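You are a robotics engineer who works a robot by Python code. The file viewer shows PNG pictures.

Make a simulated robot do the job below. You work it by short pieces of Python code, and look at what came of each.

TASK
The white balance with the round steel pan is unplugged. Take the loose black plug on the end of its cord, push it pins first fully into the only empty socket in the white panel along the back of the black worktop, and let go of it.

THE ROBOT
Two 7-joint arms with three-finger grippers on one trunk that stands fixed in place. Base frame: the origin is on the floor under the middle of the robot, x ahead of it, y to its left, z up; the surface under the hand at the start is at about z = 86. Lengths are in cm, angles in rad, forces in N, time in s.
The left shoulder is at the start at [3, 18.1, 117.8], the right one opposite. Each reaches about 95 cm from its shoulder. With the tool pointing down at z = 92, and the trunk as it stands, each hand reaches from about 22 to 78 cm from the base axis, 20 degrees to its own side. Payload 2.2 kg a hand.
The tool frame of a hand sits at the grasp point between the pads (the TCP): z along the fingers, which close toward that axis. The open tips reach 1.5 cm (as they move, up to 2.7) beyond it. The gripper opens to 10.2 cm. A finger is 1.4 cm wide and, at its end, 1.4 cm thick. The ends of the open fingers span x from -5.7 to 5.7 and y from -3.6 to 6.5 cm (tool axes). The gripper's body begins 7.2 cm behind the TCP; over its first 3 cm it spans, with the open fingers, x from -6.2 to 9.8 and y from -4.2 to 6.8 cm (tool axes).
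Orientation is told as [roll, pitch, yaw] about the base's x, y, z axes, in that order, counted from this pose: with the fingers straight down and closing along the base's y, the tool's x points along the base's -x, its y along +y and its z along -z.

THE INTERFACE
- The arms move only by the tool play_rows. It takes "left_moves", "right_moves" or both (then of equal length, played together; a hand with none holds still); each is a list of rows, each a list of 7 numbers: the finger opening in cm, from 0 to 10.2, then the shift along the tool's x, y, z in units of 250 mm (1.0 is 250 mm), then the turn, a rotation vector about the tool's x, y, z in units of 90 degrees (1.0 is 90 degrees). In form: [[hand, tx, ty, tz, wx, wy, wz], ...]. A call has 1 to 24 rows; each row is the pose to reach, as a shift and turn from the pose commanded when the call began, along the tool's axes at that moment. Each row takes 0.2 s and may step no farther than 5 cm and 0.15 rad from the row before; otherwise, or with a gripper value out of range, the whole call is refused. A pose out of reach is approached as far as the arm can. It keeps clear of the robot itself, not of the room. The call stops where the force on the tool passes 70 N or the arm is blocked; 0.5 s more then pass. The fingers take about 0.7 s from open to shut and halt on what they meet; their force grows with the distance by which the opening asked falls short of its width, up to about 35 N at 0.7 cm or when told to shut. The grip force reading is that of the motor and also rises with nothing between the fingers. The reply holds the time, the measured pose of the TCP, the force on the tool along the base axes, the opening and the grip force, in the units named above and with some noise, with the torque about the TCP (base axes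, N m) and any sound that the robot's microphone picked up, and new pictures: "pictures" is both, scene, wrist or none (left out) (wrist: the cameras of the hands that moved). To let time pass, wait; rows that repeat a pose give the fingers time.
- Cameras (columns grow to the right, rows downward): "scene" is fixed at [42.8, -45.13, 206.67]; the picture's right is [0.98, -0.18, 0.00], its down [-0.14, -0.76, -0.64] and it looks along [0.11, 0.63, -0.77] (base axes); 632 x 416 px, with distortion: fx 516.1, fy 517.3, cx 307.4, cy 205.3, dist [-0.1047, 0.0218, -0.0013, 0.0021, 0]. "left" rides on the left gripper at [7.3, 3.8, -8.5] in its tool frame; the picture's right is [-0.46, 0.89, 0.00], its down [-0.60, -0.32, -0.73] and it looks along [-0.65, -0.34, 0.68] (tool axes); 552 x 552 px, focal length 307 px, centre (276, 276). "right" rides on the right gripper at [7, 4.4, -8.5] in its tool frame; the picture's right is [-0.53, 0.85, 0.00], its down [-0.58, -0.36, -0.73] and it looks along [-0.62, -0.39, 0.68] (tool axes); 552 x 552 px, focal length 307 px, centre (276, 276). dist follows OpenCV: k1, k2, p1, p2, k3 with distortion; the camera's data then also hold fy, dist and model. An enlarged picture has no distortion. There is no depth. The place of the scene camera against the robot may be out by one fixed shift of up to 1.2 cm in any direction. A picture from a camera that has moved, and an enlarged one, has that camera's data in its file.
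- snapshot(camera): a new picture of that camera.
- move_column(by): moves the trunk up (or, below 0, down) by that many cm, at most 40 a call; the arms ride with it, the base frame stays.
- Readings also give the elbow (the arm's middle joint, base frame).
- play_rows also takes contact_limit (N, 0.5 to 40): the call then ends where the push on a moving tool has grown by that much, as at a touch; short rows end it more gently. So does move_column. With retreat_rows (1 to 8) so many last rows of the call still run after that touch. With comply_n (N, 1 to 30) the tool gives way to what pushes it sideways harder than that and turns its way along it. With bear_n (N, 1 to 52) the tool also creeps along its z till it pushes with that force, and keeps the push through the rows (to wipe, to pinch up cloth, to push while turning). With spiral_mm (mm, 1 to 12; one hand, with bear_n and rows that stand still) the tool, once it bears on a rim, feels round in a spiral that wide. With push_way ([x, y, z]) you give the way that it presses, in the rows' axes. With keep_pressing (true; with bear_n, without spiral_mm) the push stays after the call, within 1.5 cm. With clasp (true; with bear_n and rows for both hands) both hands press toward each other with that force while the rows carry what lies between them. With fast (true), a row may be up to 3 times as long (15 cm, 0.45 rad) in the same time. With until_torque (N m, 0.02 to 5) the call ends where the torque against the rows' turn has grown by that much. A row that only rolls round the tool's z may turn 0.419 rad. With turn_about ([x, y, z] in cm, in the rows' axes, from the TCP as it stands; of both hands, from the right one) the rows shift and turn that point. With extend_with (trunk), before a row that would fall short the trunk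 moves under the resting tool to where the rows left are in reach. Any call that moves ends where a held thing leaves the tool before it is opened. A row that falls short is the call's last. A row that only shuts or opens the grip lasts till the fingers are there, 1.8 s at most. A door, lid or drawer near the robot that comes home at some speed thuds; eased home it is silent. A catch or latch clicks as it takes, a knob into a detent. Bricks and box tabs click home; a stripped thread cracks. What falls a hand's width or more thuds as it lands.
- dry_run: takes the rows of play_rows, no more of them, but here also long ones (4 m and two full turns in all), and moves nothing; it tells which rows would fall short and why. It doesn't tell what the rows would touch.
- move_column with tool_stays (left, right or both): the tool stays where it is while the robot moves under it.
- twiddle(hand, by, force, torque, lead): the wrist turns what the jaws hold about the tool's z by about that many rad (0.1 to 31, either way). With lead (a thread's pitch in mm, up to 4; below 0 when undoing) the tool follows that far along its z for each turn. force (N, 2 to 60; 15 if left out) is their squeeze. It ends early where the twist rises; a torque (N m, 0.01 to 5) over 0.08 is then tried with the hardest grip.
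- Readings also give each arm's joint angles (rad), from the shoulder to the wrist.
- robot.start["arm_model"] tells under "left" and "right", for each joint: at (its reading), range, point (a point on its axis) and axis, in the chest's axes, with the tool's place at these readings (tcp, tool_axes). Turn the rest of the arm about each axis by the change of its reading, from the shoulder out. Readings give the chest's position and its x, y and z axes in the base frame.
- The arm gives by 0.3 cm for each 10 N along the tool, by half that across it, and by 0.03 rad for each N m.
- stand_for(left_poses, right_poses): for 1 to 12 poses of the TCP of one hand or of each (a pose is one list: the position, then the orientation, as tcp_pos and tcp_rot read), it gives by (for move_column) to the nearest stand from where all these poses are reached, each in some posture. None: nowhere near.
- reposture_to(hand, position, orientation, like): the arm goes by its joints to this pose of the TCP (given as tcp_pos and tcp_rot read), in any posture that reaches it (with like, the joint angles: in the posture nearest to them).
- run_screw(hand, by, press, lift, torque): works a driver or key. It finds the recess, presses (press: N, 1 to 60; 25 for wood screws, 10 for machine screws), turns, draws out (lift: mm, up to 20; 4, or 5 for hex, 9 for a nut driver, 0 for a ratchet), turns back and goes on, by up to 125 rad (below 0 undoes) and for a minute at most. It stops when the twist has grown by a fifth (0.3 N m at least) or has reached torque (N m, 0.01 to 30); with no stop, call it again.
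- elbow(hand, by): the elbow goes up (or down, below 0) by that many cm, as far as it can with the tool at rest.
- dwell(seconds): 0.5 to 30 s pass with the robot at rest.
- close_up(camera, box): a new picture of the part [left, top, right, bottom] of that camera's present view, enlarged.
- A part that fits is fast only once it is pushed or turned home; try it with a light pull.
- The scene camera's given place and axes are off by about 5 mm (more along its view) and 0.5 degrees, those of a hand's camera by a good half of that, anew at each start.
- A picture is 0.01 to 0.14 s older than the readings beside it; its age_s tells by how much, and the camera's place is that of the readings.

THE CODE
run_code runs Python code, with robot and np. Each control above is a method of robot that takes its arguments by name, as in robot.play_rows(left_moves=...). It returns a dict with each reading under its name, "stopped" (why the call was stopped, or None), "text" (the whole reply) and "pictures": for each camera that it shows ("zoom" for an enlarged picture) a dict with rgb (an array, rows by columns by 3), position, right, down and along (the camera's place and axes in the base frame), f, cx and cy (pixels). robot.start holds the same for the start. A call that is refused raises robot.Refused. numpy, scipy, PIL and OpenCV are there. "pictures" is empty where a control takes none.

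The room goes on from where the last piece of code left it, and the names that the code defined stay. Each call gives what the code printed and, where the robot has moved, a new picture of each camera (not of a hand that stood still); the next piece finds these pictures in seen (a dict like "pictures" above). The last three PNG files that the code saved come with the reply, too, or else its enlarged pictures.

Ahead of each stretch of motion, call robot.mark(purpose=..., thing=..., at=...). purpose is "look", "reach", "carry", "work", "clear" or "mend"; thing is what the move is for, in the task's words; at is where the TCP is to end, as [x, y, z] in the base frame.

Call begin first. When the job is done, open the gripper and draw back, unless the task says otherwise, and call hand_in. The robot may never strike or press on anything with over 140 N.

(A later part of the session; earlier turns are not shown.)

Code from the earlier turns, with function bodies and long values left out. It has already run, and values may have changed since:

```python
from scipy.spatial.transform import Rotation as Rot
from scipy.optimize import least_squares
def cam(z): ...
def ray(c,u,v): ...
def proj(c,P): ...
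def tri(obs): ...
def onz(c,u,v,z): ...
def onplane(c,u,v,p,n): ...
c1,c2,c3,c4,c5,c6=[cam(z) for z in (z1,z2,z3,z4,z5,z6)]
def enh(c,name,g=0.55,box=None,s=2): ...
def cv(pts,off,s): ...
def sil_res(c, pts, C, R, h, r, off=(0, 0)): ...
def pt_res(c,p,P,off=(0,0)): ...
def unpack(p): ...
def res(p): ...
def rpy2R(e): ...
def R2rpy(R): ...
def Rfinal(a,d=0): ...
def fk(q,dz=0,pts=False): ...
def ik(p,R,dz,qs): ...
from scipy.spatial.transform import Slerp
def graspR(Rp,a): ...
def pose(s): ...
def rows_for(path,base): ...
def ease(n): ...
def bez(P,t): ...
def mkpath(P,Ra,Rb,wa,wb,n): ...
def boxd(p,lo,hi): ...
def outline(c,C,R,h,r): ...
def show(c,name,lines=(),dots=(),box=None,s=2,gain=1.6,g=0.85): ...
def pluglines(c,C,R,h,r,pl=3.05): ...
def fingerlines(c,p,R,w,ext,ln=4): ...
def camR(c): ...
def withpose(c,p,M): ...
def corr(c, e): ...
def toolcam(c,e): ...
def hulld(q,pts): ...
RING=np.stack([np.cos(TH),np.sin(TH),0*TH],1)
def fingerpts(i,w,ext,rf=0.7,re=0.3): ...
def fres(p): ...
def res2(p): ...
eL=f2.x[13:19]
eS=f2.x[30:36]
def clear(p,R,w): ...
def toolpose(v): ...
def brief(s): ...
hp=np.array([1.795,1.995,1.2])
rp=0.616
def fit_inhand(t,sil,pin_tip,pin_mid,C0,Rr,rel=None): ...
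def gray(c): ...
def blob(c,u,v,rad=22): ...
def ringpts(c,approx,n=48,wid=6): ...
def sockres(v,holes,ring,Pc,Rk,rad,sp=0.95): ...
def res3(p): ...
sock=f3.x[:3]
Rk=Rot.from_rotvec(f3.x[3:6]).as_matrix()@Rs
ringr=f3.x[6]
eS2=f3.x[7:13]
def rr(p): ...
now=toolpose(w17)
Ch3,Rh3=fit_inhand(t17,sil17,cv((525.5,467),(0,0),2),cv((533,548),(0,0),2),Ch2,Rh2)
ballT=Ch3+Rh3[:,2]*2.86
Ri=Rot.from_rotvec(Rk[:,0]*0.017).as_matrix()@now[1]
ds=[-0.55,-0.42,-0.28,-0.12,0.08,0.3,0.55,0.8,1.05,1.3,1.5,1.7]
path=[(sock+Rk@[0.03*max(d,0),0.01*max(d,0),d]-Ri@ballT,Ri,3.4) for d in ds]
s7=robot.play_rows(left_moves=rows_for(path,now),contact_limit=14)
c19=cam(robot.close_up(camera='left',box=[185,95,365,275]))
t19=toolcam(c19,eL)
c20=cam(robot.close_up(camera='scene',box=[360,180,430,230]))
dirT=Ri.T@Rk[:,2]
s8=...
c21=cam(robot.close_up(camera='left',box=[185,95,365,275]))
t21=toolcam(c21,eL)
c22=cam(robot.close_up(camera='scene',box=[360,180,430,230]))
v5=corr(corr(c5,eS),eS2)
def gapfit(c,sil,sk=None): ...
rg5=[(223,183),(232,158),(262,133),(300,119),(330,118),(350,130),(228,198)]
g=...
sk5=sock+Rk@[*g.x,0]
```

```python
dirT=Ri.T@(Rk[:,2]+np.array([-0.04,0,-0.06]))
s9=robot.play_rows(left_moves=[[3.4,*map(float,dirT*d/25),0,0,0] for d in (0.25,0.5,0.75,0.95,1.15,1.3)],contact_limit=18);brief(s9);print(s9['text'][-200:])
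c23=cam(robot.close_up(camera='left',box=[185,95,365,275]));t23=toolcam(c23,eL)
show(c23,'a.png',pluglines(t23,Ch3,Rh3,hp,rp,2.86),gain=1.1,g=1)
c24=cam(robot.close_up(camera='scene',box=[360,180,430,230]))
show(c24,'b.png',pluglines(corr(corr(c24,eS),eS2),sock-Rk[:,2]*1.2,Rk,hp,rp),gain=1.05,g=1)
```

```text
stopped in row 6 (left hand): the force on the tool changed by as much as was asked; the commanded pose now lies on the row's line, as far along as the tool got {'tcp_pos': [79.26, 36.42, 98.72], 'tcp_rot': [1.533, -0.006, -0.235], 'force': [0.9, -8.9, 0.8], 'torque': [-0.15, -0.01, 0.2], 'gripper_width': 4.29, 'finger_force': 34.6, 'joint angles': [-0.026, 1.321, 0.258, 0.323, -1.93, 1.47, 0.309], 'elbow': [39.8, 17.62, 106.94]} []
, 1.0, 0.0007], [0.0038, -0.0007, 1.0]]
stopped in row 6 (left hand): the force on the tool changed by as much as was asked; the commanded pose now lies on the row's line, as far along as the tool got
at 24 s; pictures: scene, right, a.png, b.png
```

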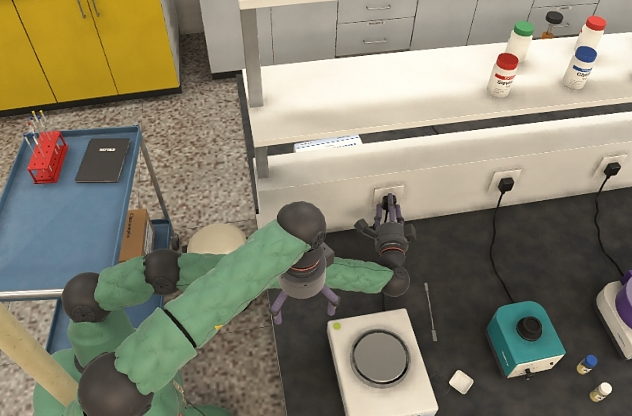

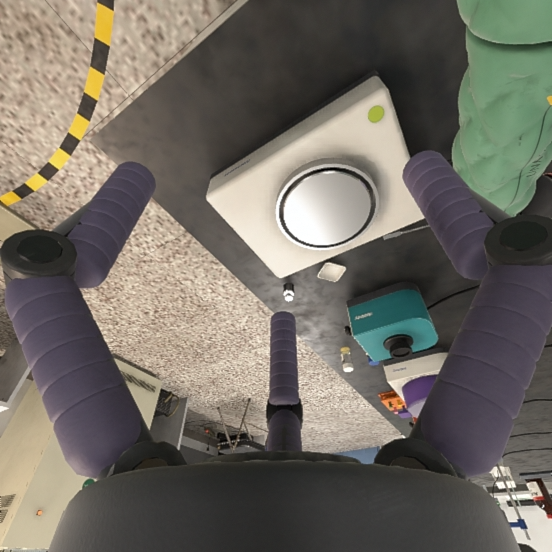

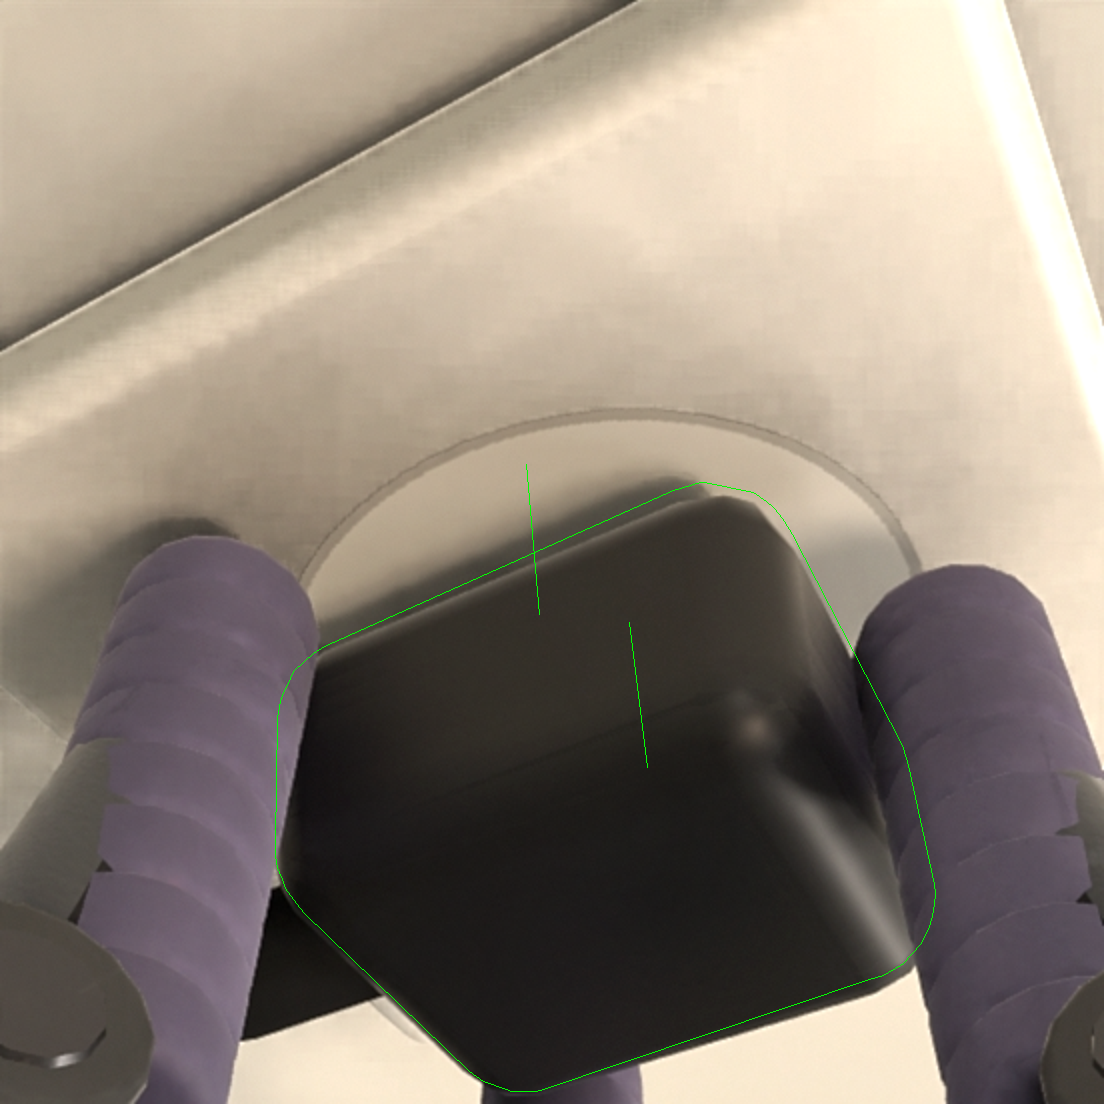

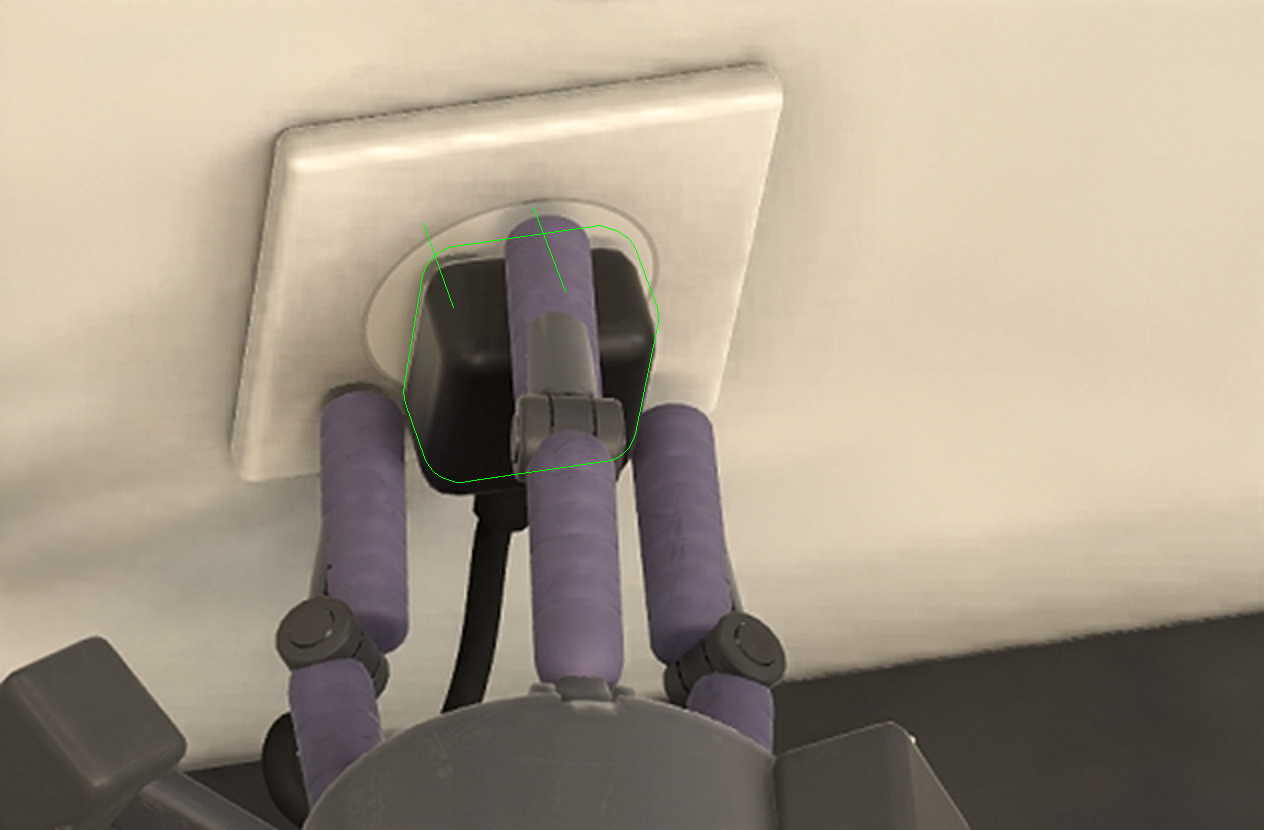

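```python
def locate(c,approx,vmax):
    v=corr(c,eL)
    g=least_squares(lambda p:np.r_[sockres(corr(v,p),[None,None],approx,sock,Rk,ringr)/.03,p[:3]/.2,p[3:]/.002],np.zeros(6),x_scale=[.1]*3+[.003]*3)
    pr=proj(corr(v,g.x),sock+RING@Rk.T*ringr);rp_=ringpts(c,pr,n=90,wid=4);rp_=rp_[rp_[:,1]<vmax]
    g=least_squares(lambda p:np.r_[sockres(corr(v,p),[None,None],rp_,sock,Rk,ringr)/.02,p[:3]/.2,p[3:]/.002],g.x,x_scale=[.1]*3+[.003]*3)
    print('loc',g.cost,g.x);return corr(v,g.x)
w23=locate(c23,np.array([(305,580),(400,478),(520,428),(635,413),(780,440),(880,510),(918,568)])/2,280)
now=toolpose(w23);print(now[0],R2rpy(now[1]))
sil23=cv([(725,496),(682,504),(570,551),(450,600),(380,630),(325,655),(757,505),(790,541),(825,605),(850,655),(278,852),(300,903),(390,998),(430,1037),(470,1072),(645,1064),(760,1028),(870,993),(908,972)],(0,0),2)
sil24=cv([(460,260),(495,258),(428,282),(406,398),(424,478),(440,491),(470,494),(612,249),(634,255),(646,283),(656,335),(648,388)],(0,0),2)
def fitboth(wl,sl_,cs,ss):
    v=corr(corr(cs,eS),eS2)
    def r(p):
        C=sock+Rk@p[:3];R=Rk@Rot.from_rotvec(p[3:6]).as_matrix()
        return np.r_[(sil_res(wl,sl_,C,R,hp,rp)+p[6])/.015,(sil_res(v,ss,C,R,hp,rp)+p[7])/.025,p[6:]/.03]
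    g=least_squares(r,[0,0,-1.5,0,0,0,0,0]);print('cost',g.cost,'centre',g.x[:3],'gap',-g.x[2]-1.2,'rot deg',np.degrees(g.x[3:6]),g.x[6:]);print('sd',np.sqrt(np.diag(np.linalg.inv(g.jac.T@g.jac))))
    return sock+Rk@g.x[:3],Rk@Rot.from_rotvec(g.x[3:6]).as_matrix()
Cb,Rb=fitboth(w23,sil23,c24,sil24);print(Rb)
print('in hand',now[1].T@(Cb-now[0]));print(now[1].T@Rb)
for i in range(3): print('finger',i,'to plate',-((now[0]+fingerpts(i,4.65,2.68,.68,.2)@now[1].T-sock)@Rk[:,2]).max())
show(c23,'a.png',pluglines(w23,Cb,Rb,hp,rp,2.86)+[proj(w23,sock+RING@Rk.T*ringr)],gain=1.1,g=1)
show(c24,'b.png',pluglines(corr(corr(c24,eS),eS2),Cb,Rb,hp,rp),gain=1.05,g=1,box=[150,80,380,290],s=5)
```

```text
loc 10.013940852279545 [ 0.117 -0.061  0.003 -0.     0.     0.   ]
[79.508 36.445 98.706] [ 1.535 -0.007 -0.235]
cost 25.827535939752607 centre [-0.091  0.02  -1.472] gap 0.2722010361855378 rot deg [ 1.412  3.143 -0.53 ] [0.032 0.006]
sd [0.012 0.008 0.012 0.008 0.011 0.007 0.005 0.008]
[[ 0.999  0.009  0.052]
 [-0.052  0.025  0.998]
 [ 0.008 -1.     0.026]]
in hand [0.261 0.411 1.907]
[[-0.983  0.003  0.182]
 [ 0.008 -0.998  0.062]
 [ 0.181  0.063  0.981]]
finger 0 to plate 0.5652292024346777
finger 1 to plate 0.11845944934283568
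finger 2 to plate 1.3518668520006052
at 24 s; pictures: a.png, b.png
```

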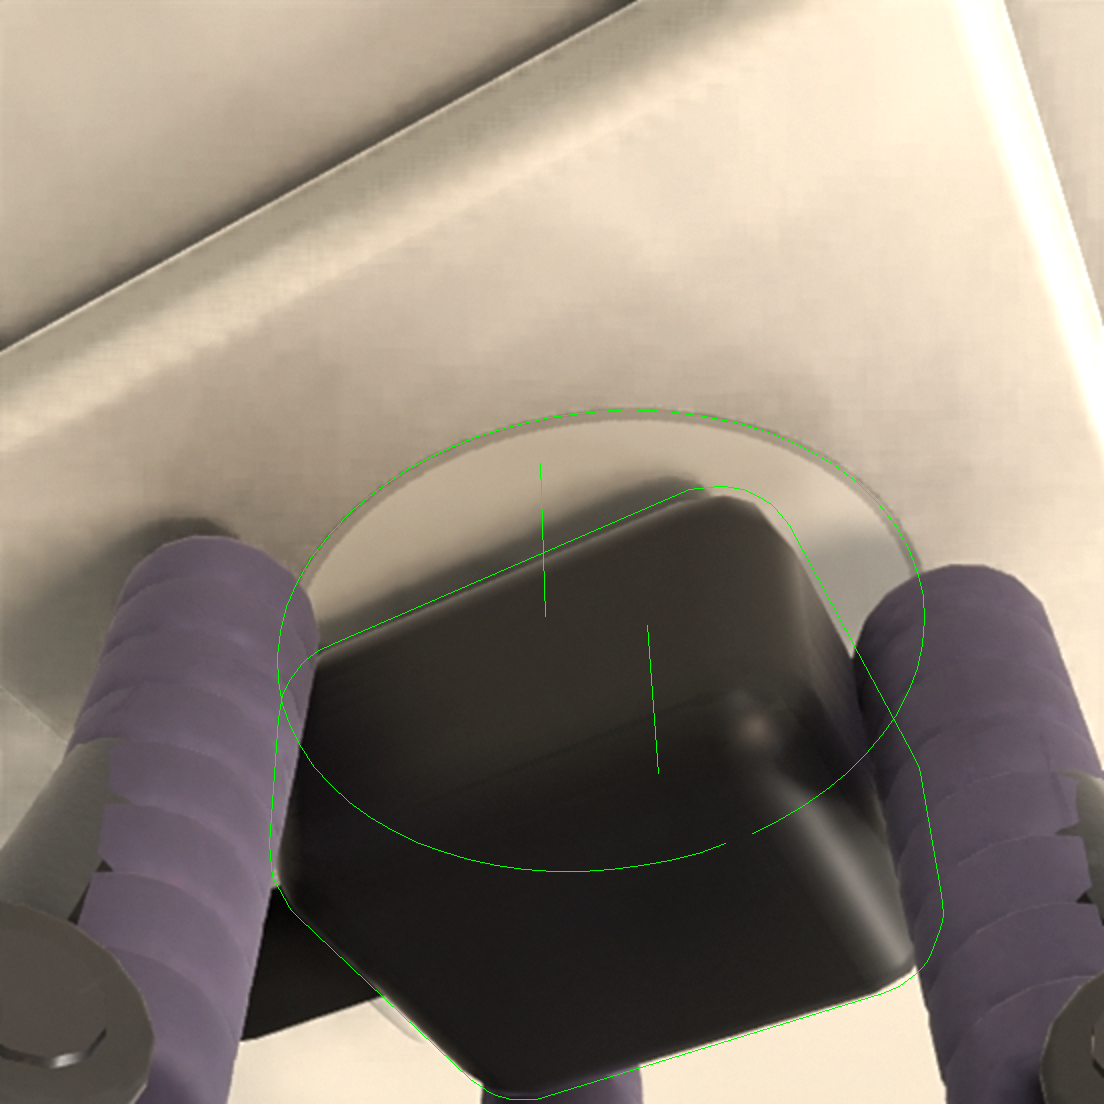

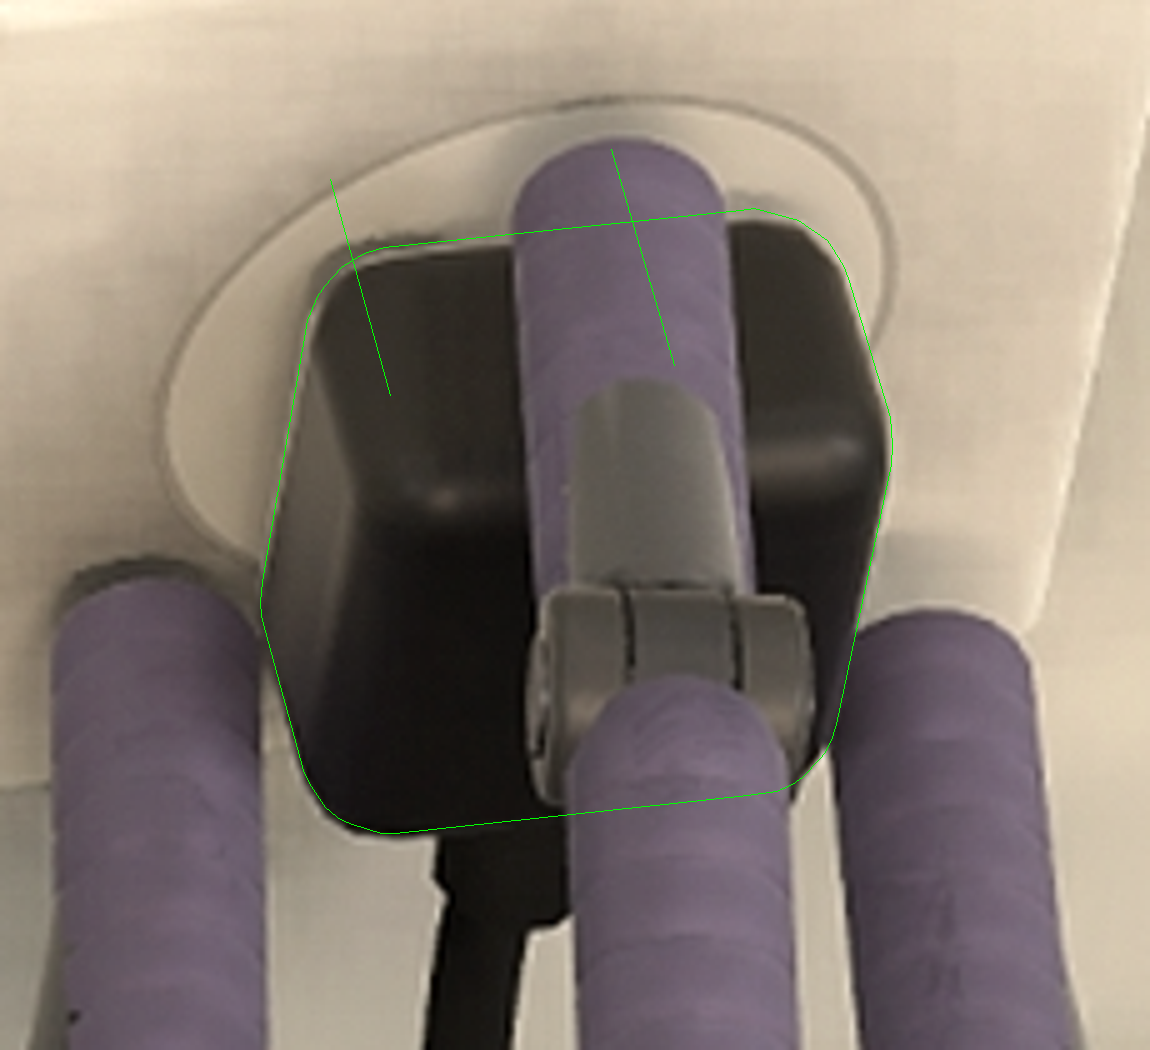

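```python
base=(now[0]+Rk[:,2]*0.4,now[1])
zt=now[1][:,2]
Rq=Rot.from_euler('z',-2.5,degrees=True).as_matrix()@now[1]
lead=np.array([1.25,-0.5,2.55])
pq=sock-Rk[:,2]*(2.67+0.7)-Rq@lead
p0_=now[0]-Rk[:,2]*0.1
path=[(p0_,now[1],3.4),(p0_,now[1],5.5),(p0_-zt*0.8,now[1],5.5),(p0_-zt*2.0,now[1],5.5),(p0_-zt*3.0,now[1],5.5),((p0_-zt*3.4+pq)/2,Rot.from_euler('z',-1.3,degrees=True).as_matrix()@now[1],5.5),(pq,Rq,5.5),(pq,Rq,0)]
print(pq,p0_-zt*3.0)
rows=rows_for(path,base);d=robot.dry_run(left_moves=rows+rows_for([(pq+Rk[:,2]*3,Rq,0)],base));print(d['text'])
if 'every row' in d['text']:
    robot.mark(purpose='reach',thing='back of the black plug, to press it fully home',at=[float(x) for x in pq])
    s10=robot.play_rows(left_moves=rows);brief(s10)
    c25=cam(robot.close_up(camera='left',box=[175,70,375,270]));t25=toolcam(c25,eL)
    show(c25,'a.png',fingerlines(t25,np.zeros(3),np.eye(3),s10['left_gripper_width']+.3,2.5)+pluglines(corr(c25,eL),sock-Rk[:,2]*1.47,Rk,hp,rp),gain=1.1,g=1)
    c26=cam(robot.close_up(camera='scene',box=[360,180,430,230]))
    show(c26,'b.png',pluglines(corr(corr(c26,eS),eS2),sock-Rk[:,2]*1.2,Rk,hp,rp),gain=1.05,g=1)
```

```text
[80.298 33.701 99.664] [78.81  33.429 98.814]
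every row is in reach
None {'tcp_pos': [80.16, 33.67, 99.69], 'tcp_rot': [1.532, -0.012, -0.278], 'force': [0.1, 0.6, 0.0], 'torque': [-0.02, 0.03, 0.0], 'gripper_width': 0.0, 'finger_force': 34.8, 'joint angles': [-0.063, 1.309, 0.264, 0.337, -1.93, 1.464, 0.309], 'elbow': [39.78, 16.5, 107.69]} []
at 27 s; pictures: scene, left, a.png, b.png
```

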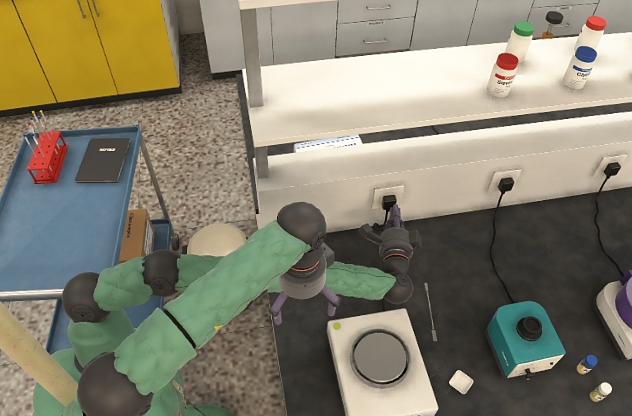

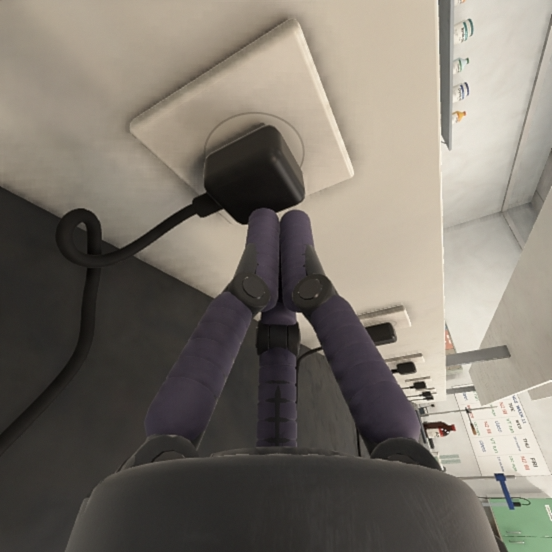

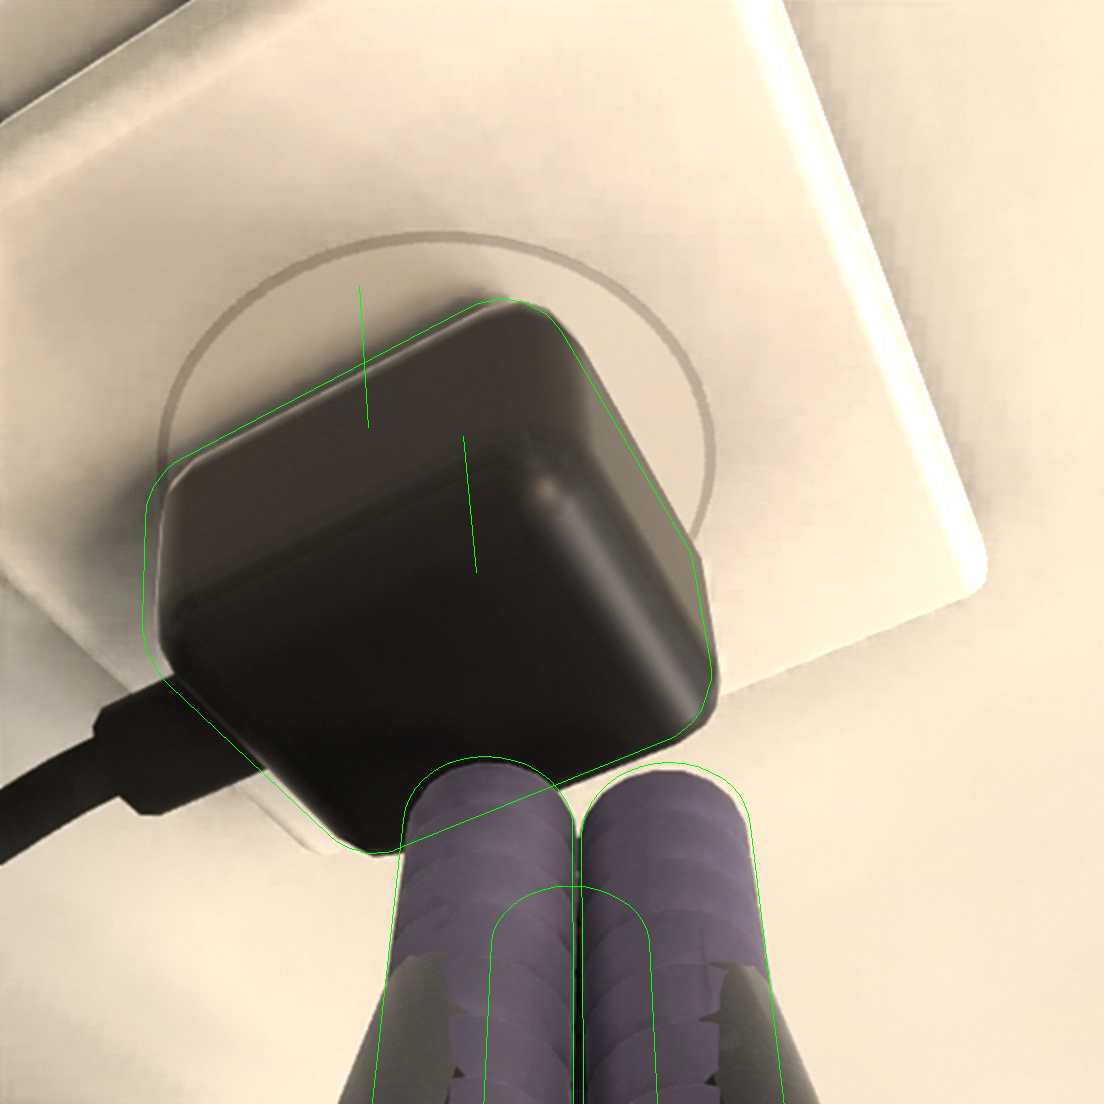

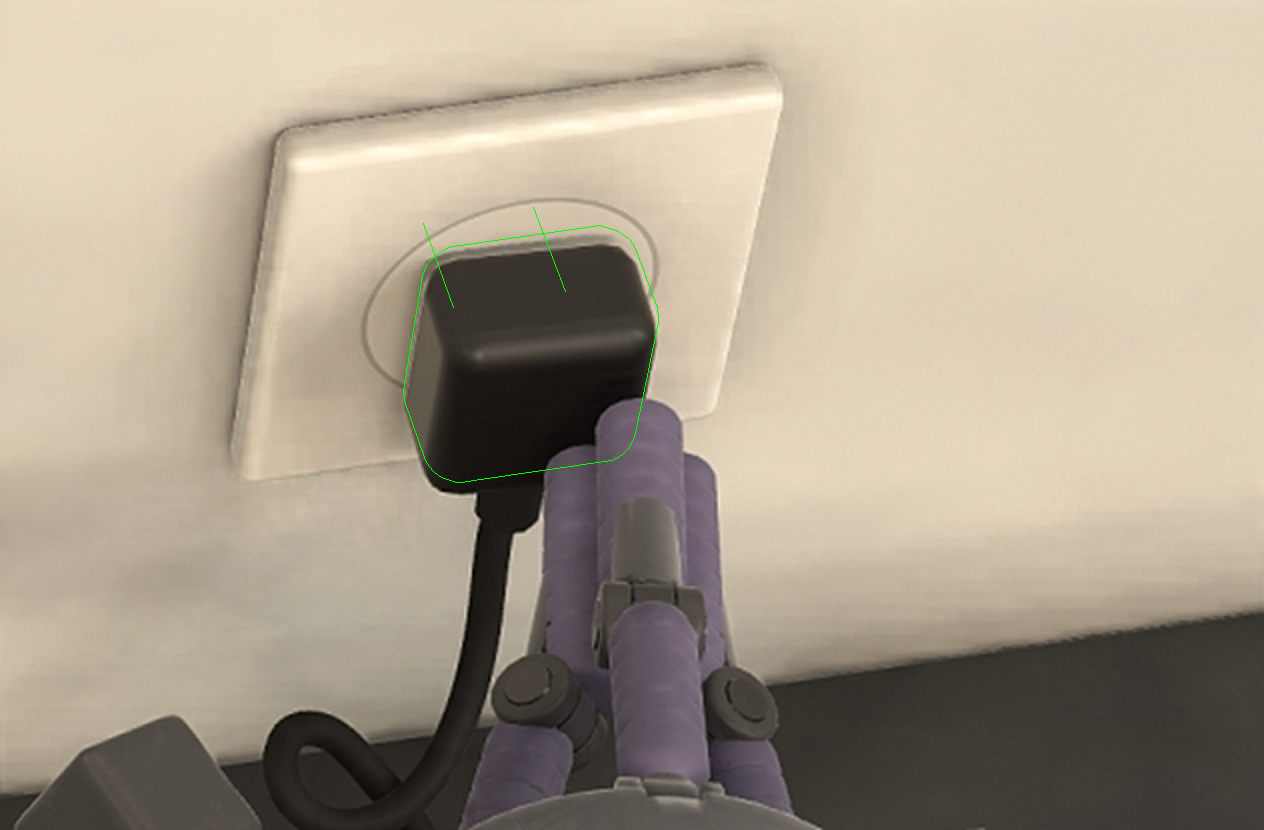

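```python
dirT=Rq.T@Rk[:,2]
robot.mark(purpose='work',thing='push the black plug fully into the socket',at=[80.25,34.85,99.68])
s11=robot.play_rows(left_moves=[[0,*map(float,dirT*d/25),0,0,0] for d in (0.35,0.7,1.05,1.4,1.75,2.05,2.35,2.6,2.85,3.05,3.25)],contact_limit=38);brief(s11);print(s11['text'][-200:])
c27=cam(robot.close_up(camera='left',box=[175,90,375,290]))
show(c27,'a.png',gain=1.1,g=1)
c28=cam(robot.close_up(camera='scene',box=[360,180,430,230]))
show(c28,'b.png',pluglines(corr(corr(c28,eS),eS2),sock-Rk[:,2]*1.2,Rk,hp,rp),gain=1.05,g=1)
```

```text
None {'tcp_pos': [80.26, 34.87, 99.52], 'tcp_rot': [1.531, -0.011, -0.283], 'force': [-1.1, -28.2, 0.7], 'torque': [-0.11, -0.04, 0.2], 'gripper_width': 0.0, 'finger_force': 35.2, 'joint angles': [-0.038, 1.274, 0.286, 0.358, -1.937, 1.44, 0.323], 'elbow': [39.62, 17.64, 107.86]} ['heard: snap']
 z of: [3.316, -2.793]
trunk travel left (down, up): [-14.3, 39.7]
chest position: [0.4, -0.29, 105.77]
chest axes: [[1.0, -0.0007, -0.0036], [0.0007, 1.0, 0.0031], [0.0036, -0.0031, 1.0]]
heard: snap
at 30 s; pictures: scene, right, left, a.png, b.png
```

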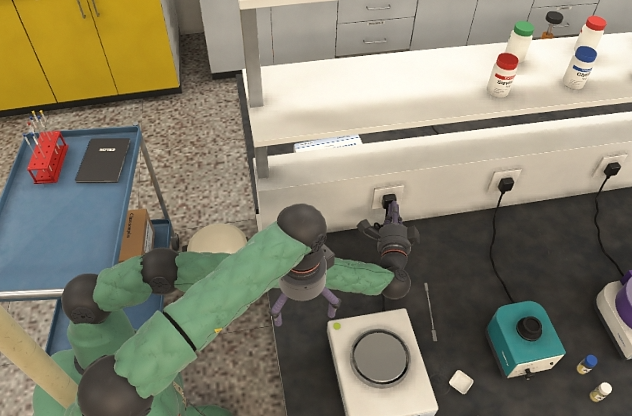

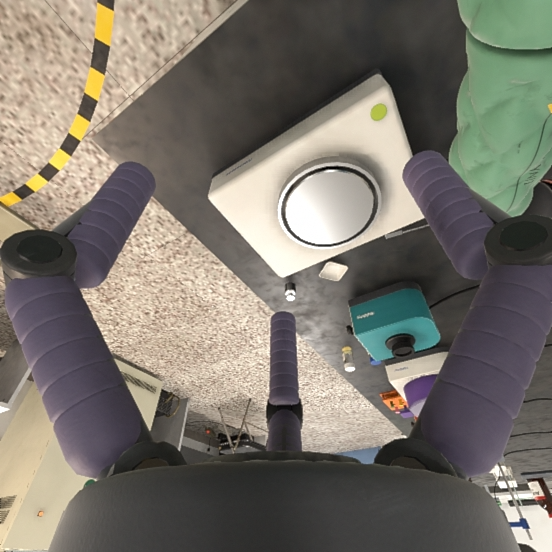

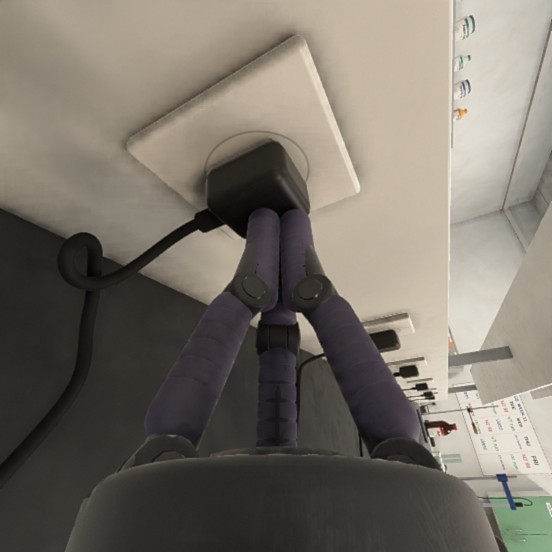

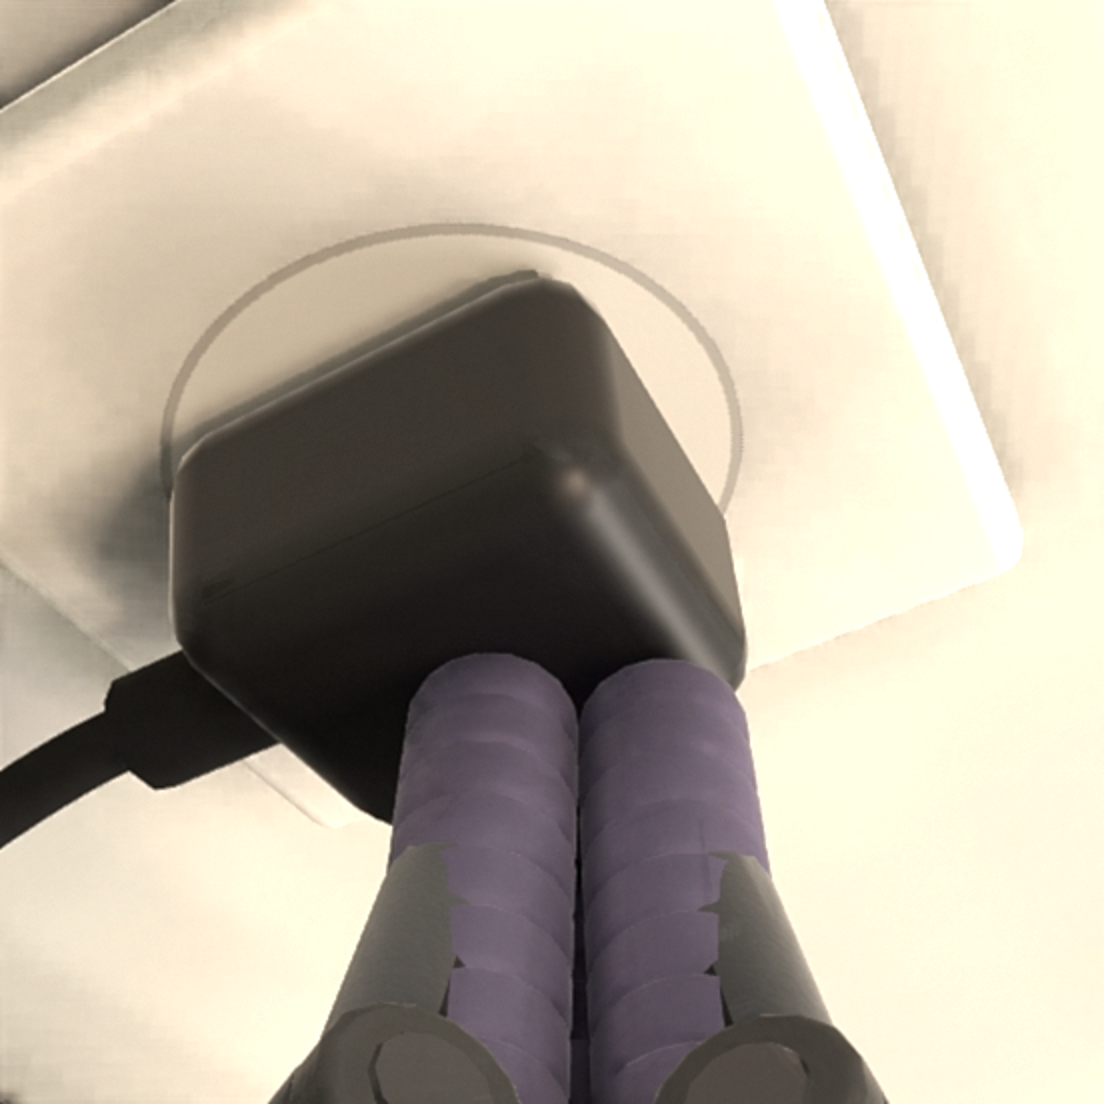

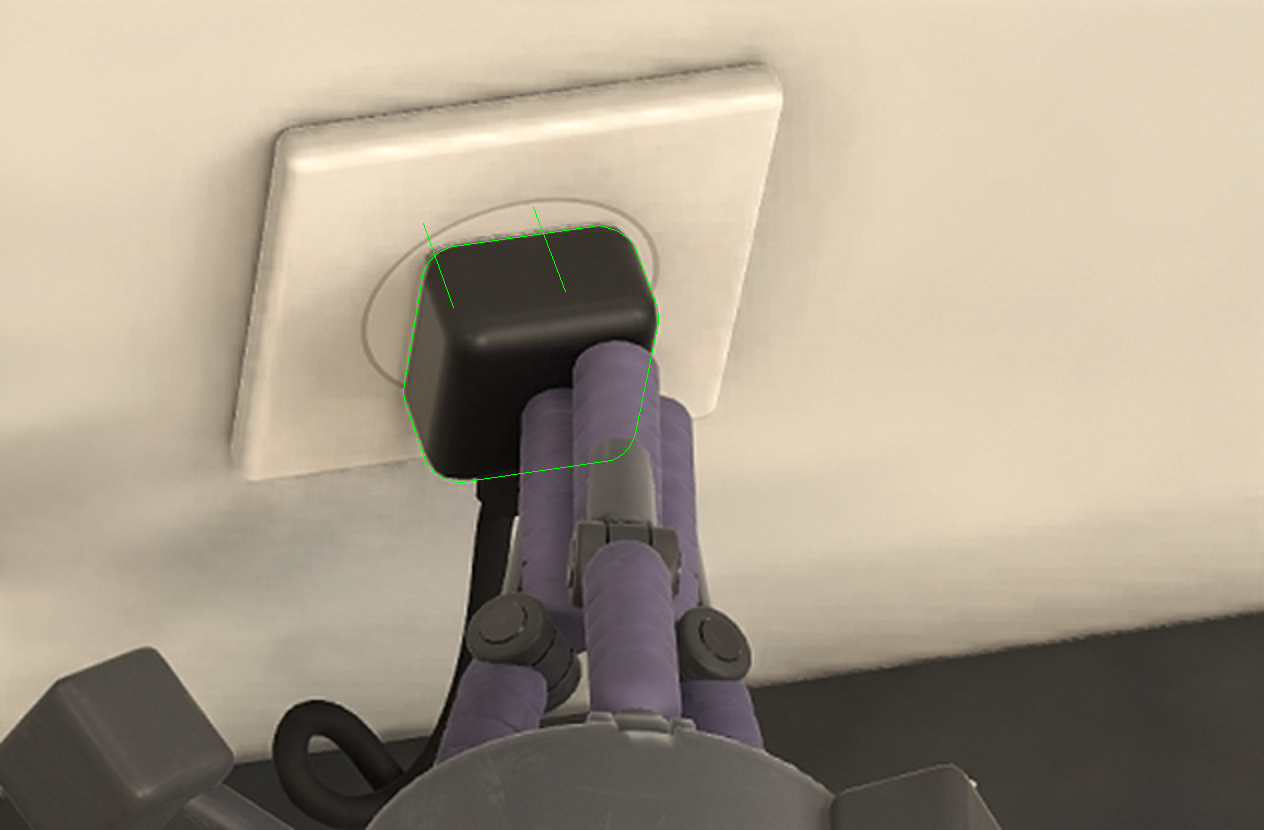

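```python
base=(pq+Rk[:,2]*3.25,Rq)
pe=np.array([74.,26.,104.]);Re=Rot.from_euler('z',-26,degrees=True).as_matrix()@Rq
path=mkpath([base[0],base[0]+[0,-7,0],pe],Rq,Re,0,0,12)
sl=Slerp([0,1],Rot.from_matrix([Rq,Re]))
path=[(p,sl(min(1,t**1.6)).as_matrix(),0 if p[1]>32 else 10) for (p,_,_),t in zip(path,ease(12))]
q=np.array(s11['left_joint angles']);mb=mr=99
for p,R_,w in path:
    q,e=ik(p,R_,-12,q);W=fk(q,-12,True)[2]
    pts=[p+R_[:,2]*s for s in (-8,-12,-17,-23)]+[W[5]*t+W[3]*(1-t) for t in np.linspace(0,1,11)]
    mb=min(mb,min(min(boxd(x,[57,-15,86],[77,10.4,93.4]),boxd(x,[60,-9,86],[74,5.5,95])) for x in pts));mr=min(mr,min(boxd(x,[41,-4,119.5],[56,8,148]) for x in pts))
rows=rows_for(path,base);d=robot.dry_run(left_moves=rows);print(mb,mr,d['text'])
if mb>5.5 and mr>7 and 'every row' in d['text']:
    robot.mark(purpose='clear',thing='black plug in the socket',at=[float(x) for x in pe])
    s12=robot.play_rows(left_moves=rows);brief(s12)
    c29=cam(robot.close_up(camera='scene',box=[360,180,430,230]))
    show(c29,'a.png',pluglines(corr(corr(c29,eS),eS2),sock-Rk[:,2]*1.2,Rk,hp,rp)[:1],gain=1.05,g=1)
    c30=cam(robot.close_up(camera='scene',box=[280,170,560,416]));show(c30,'b.png',gain=1.2,g=0.8)
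```

```text
7.532057326943164 8.489160251766865 every row is in reach
None {'tcp_pos': [73.73, 25.83, 103.89], 'tcp_rot': [1.536, -0.005, -0.733], 'force': [0.6, -0.5, -0.5], 'torque': [0.0, 0.01, -0.01], 'gripper_width': 9.79, 'finger_force': 0.0, 'joint angles': [-0.152, 0.494, 0.85, 0.984, -2.168, 1.318, 0.674], 'elbow': [30.8, 20.01, 123.28]} []
at 34 s; pictures: scene, right, left, a.png, b.png
```

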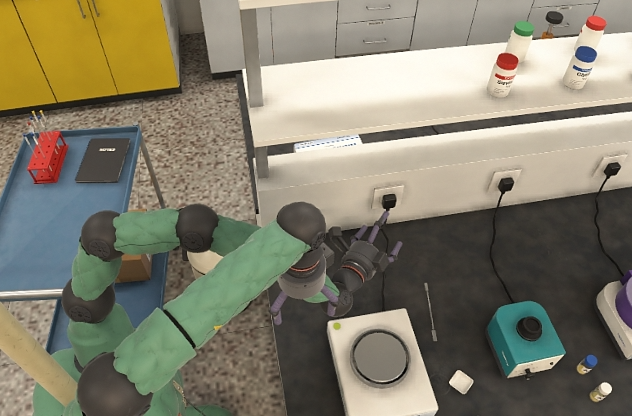

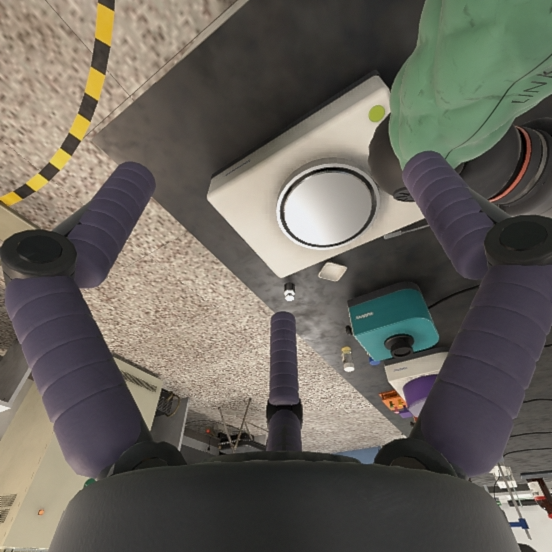

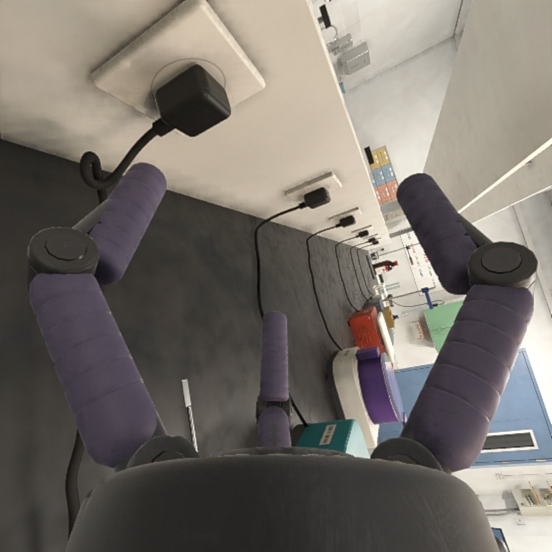

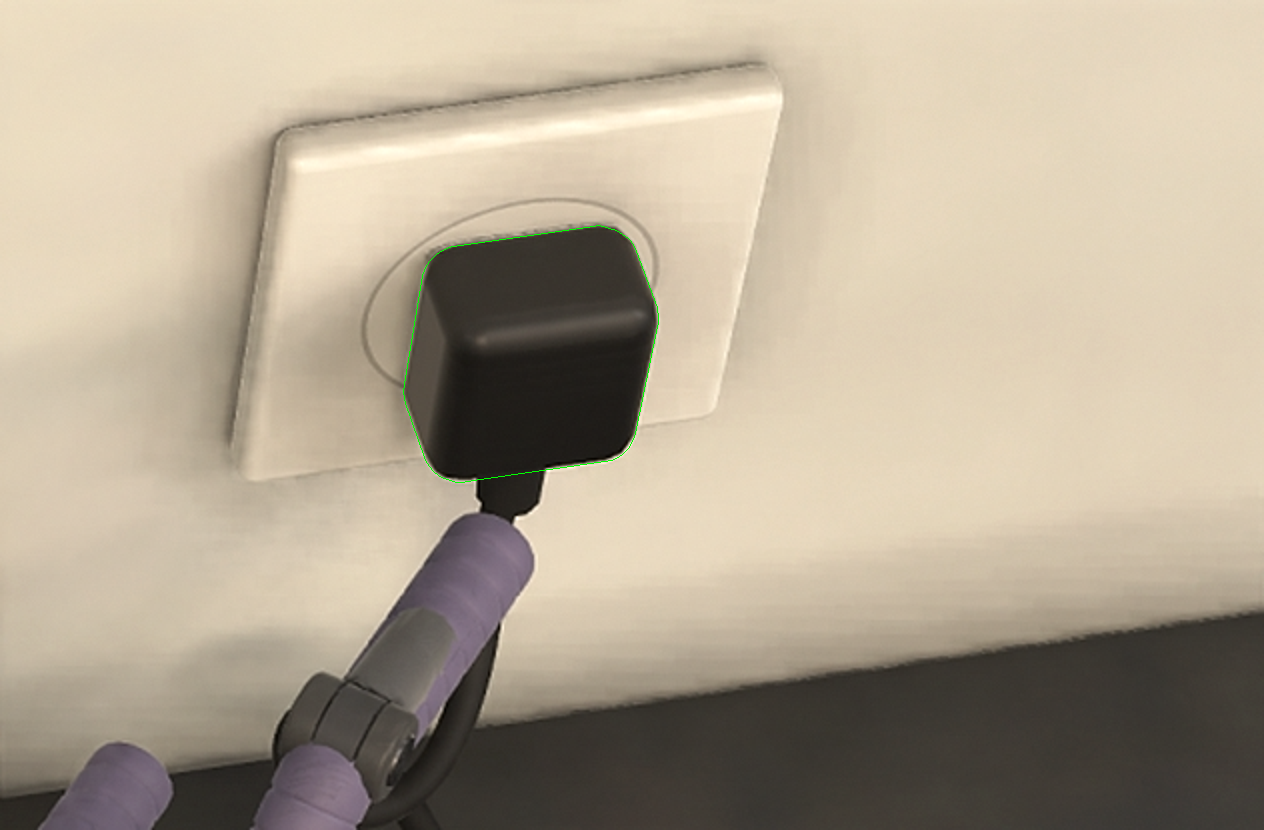

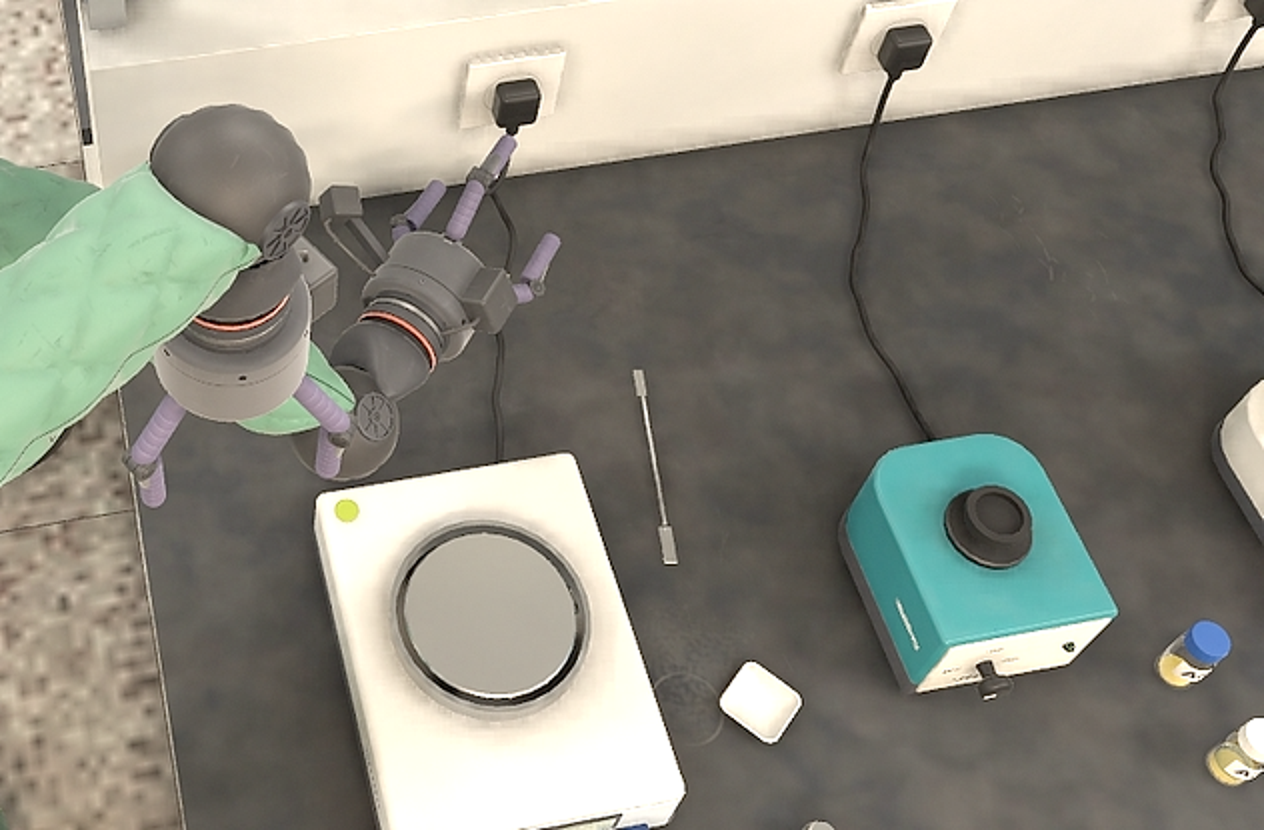

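Request:
hand_in()

```text
Handed in.
```

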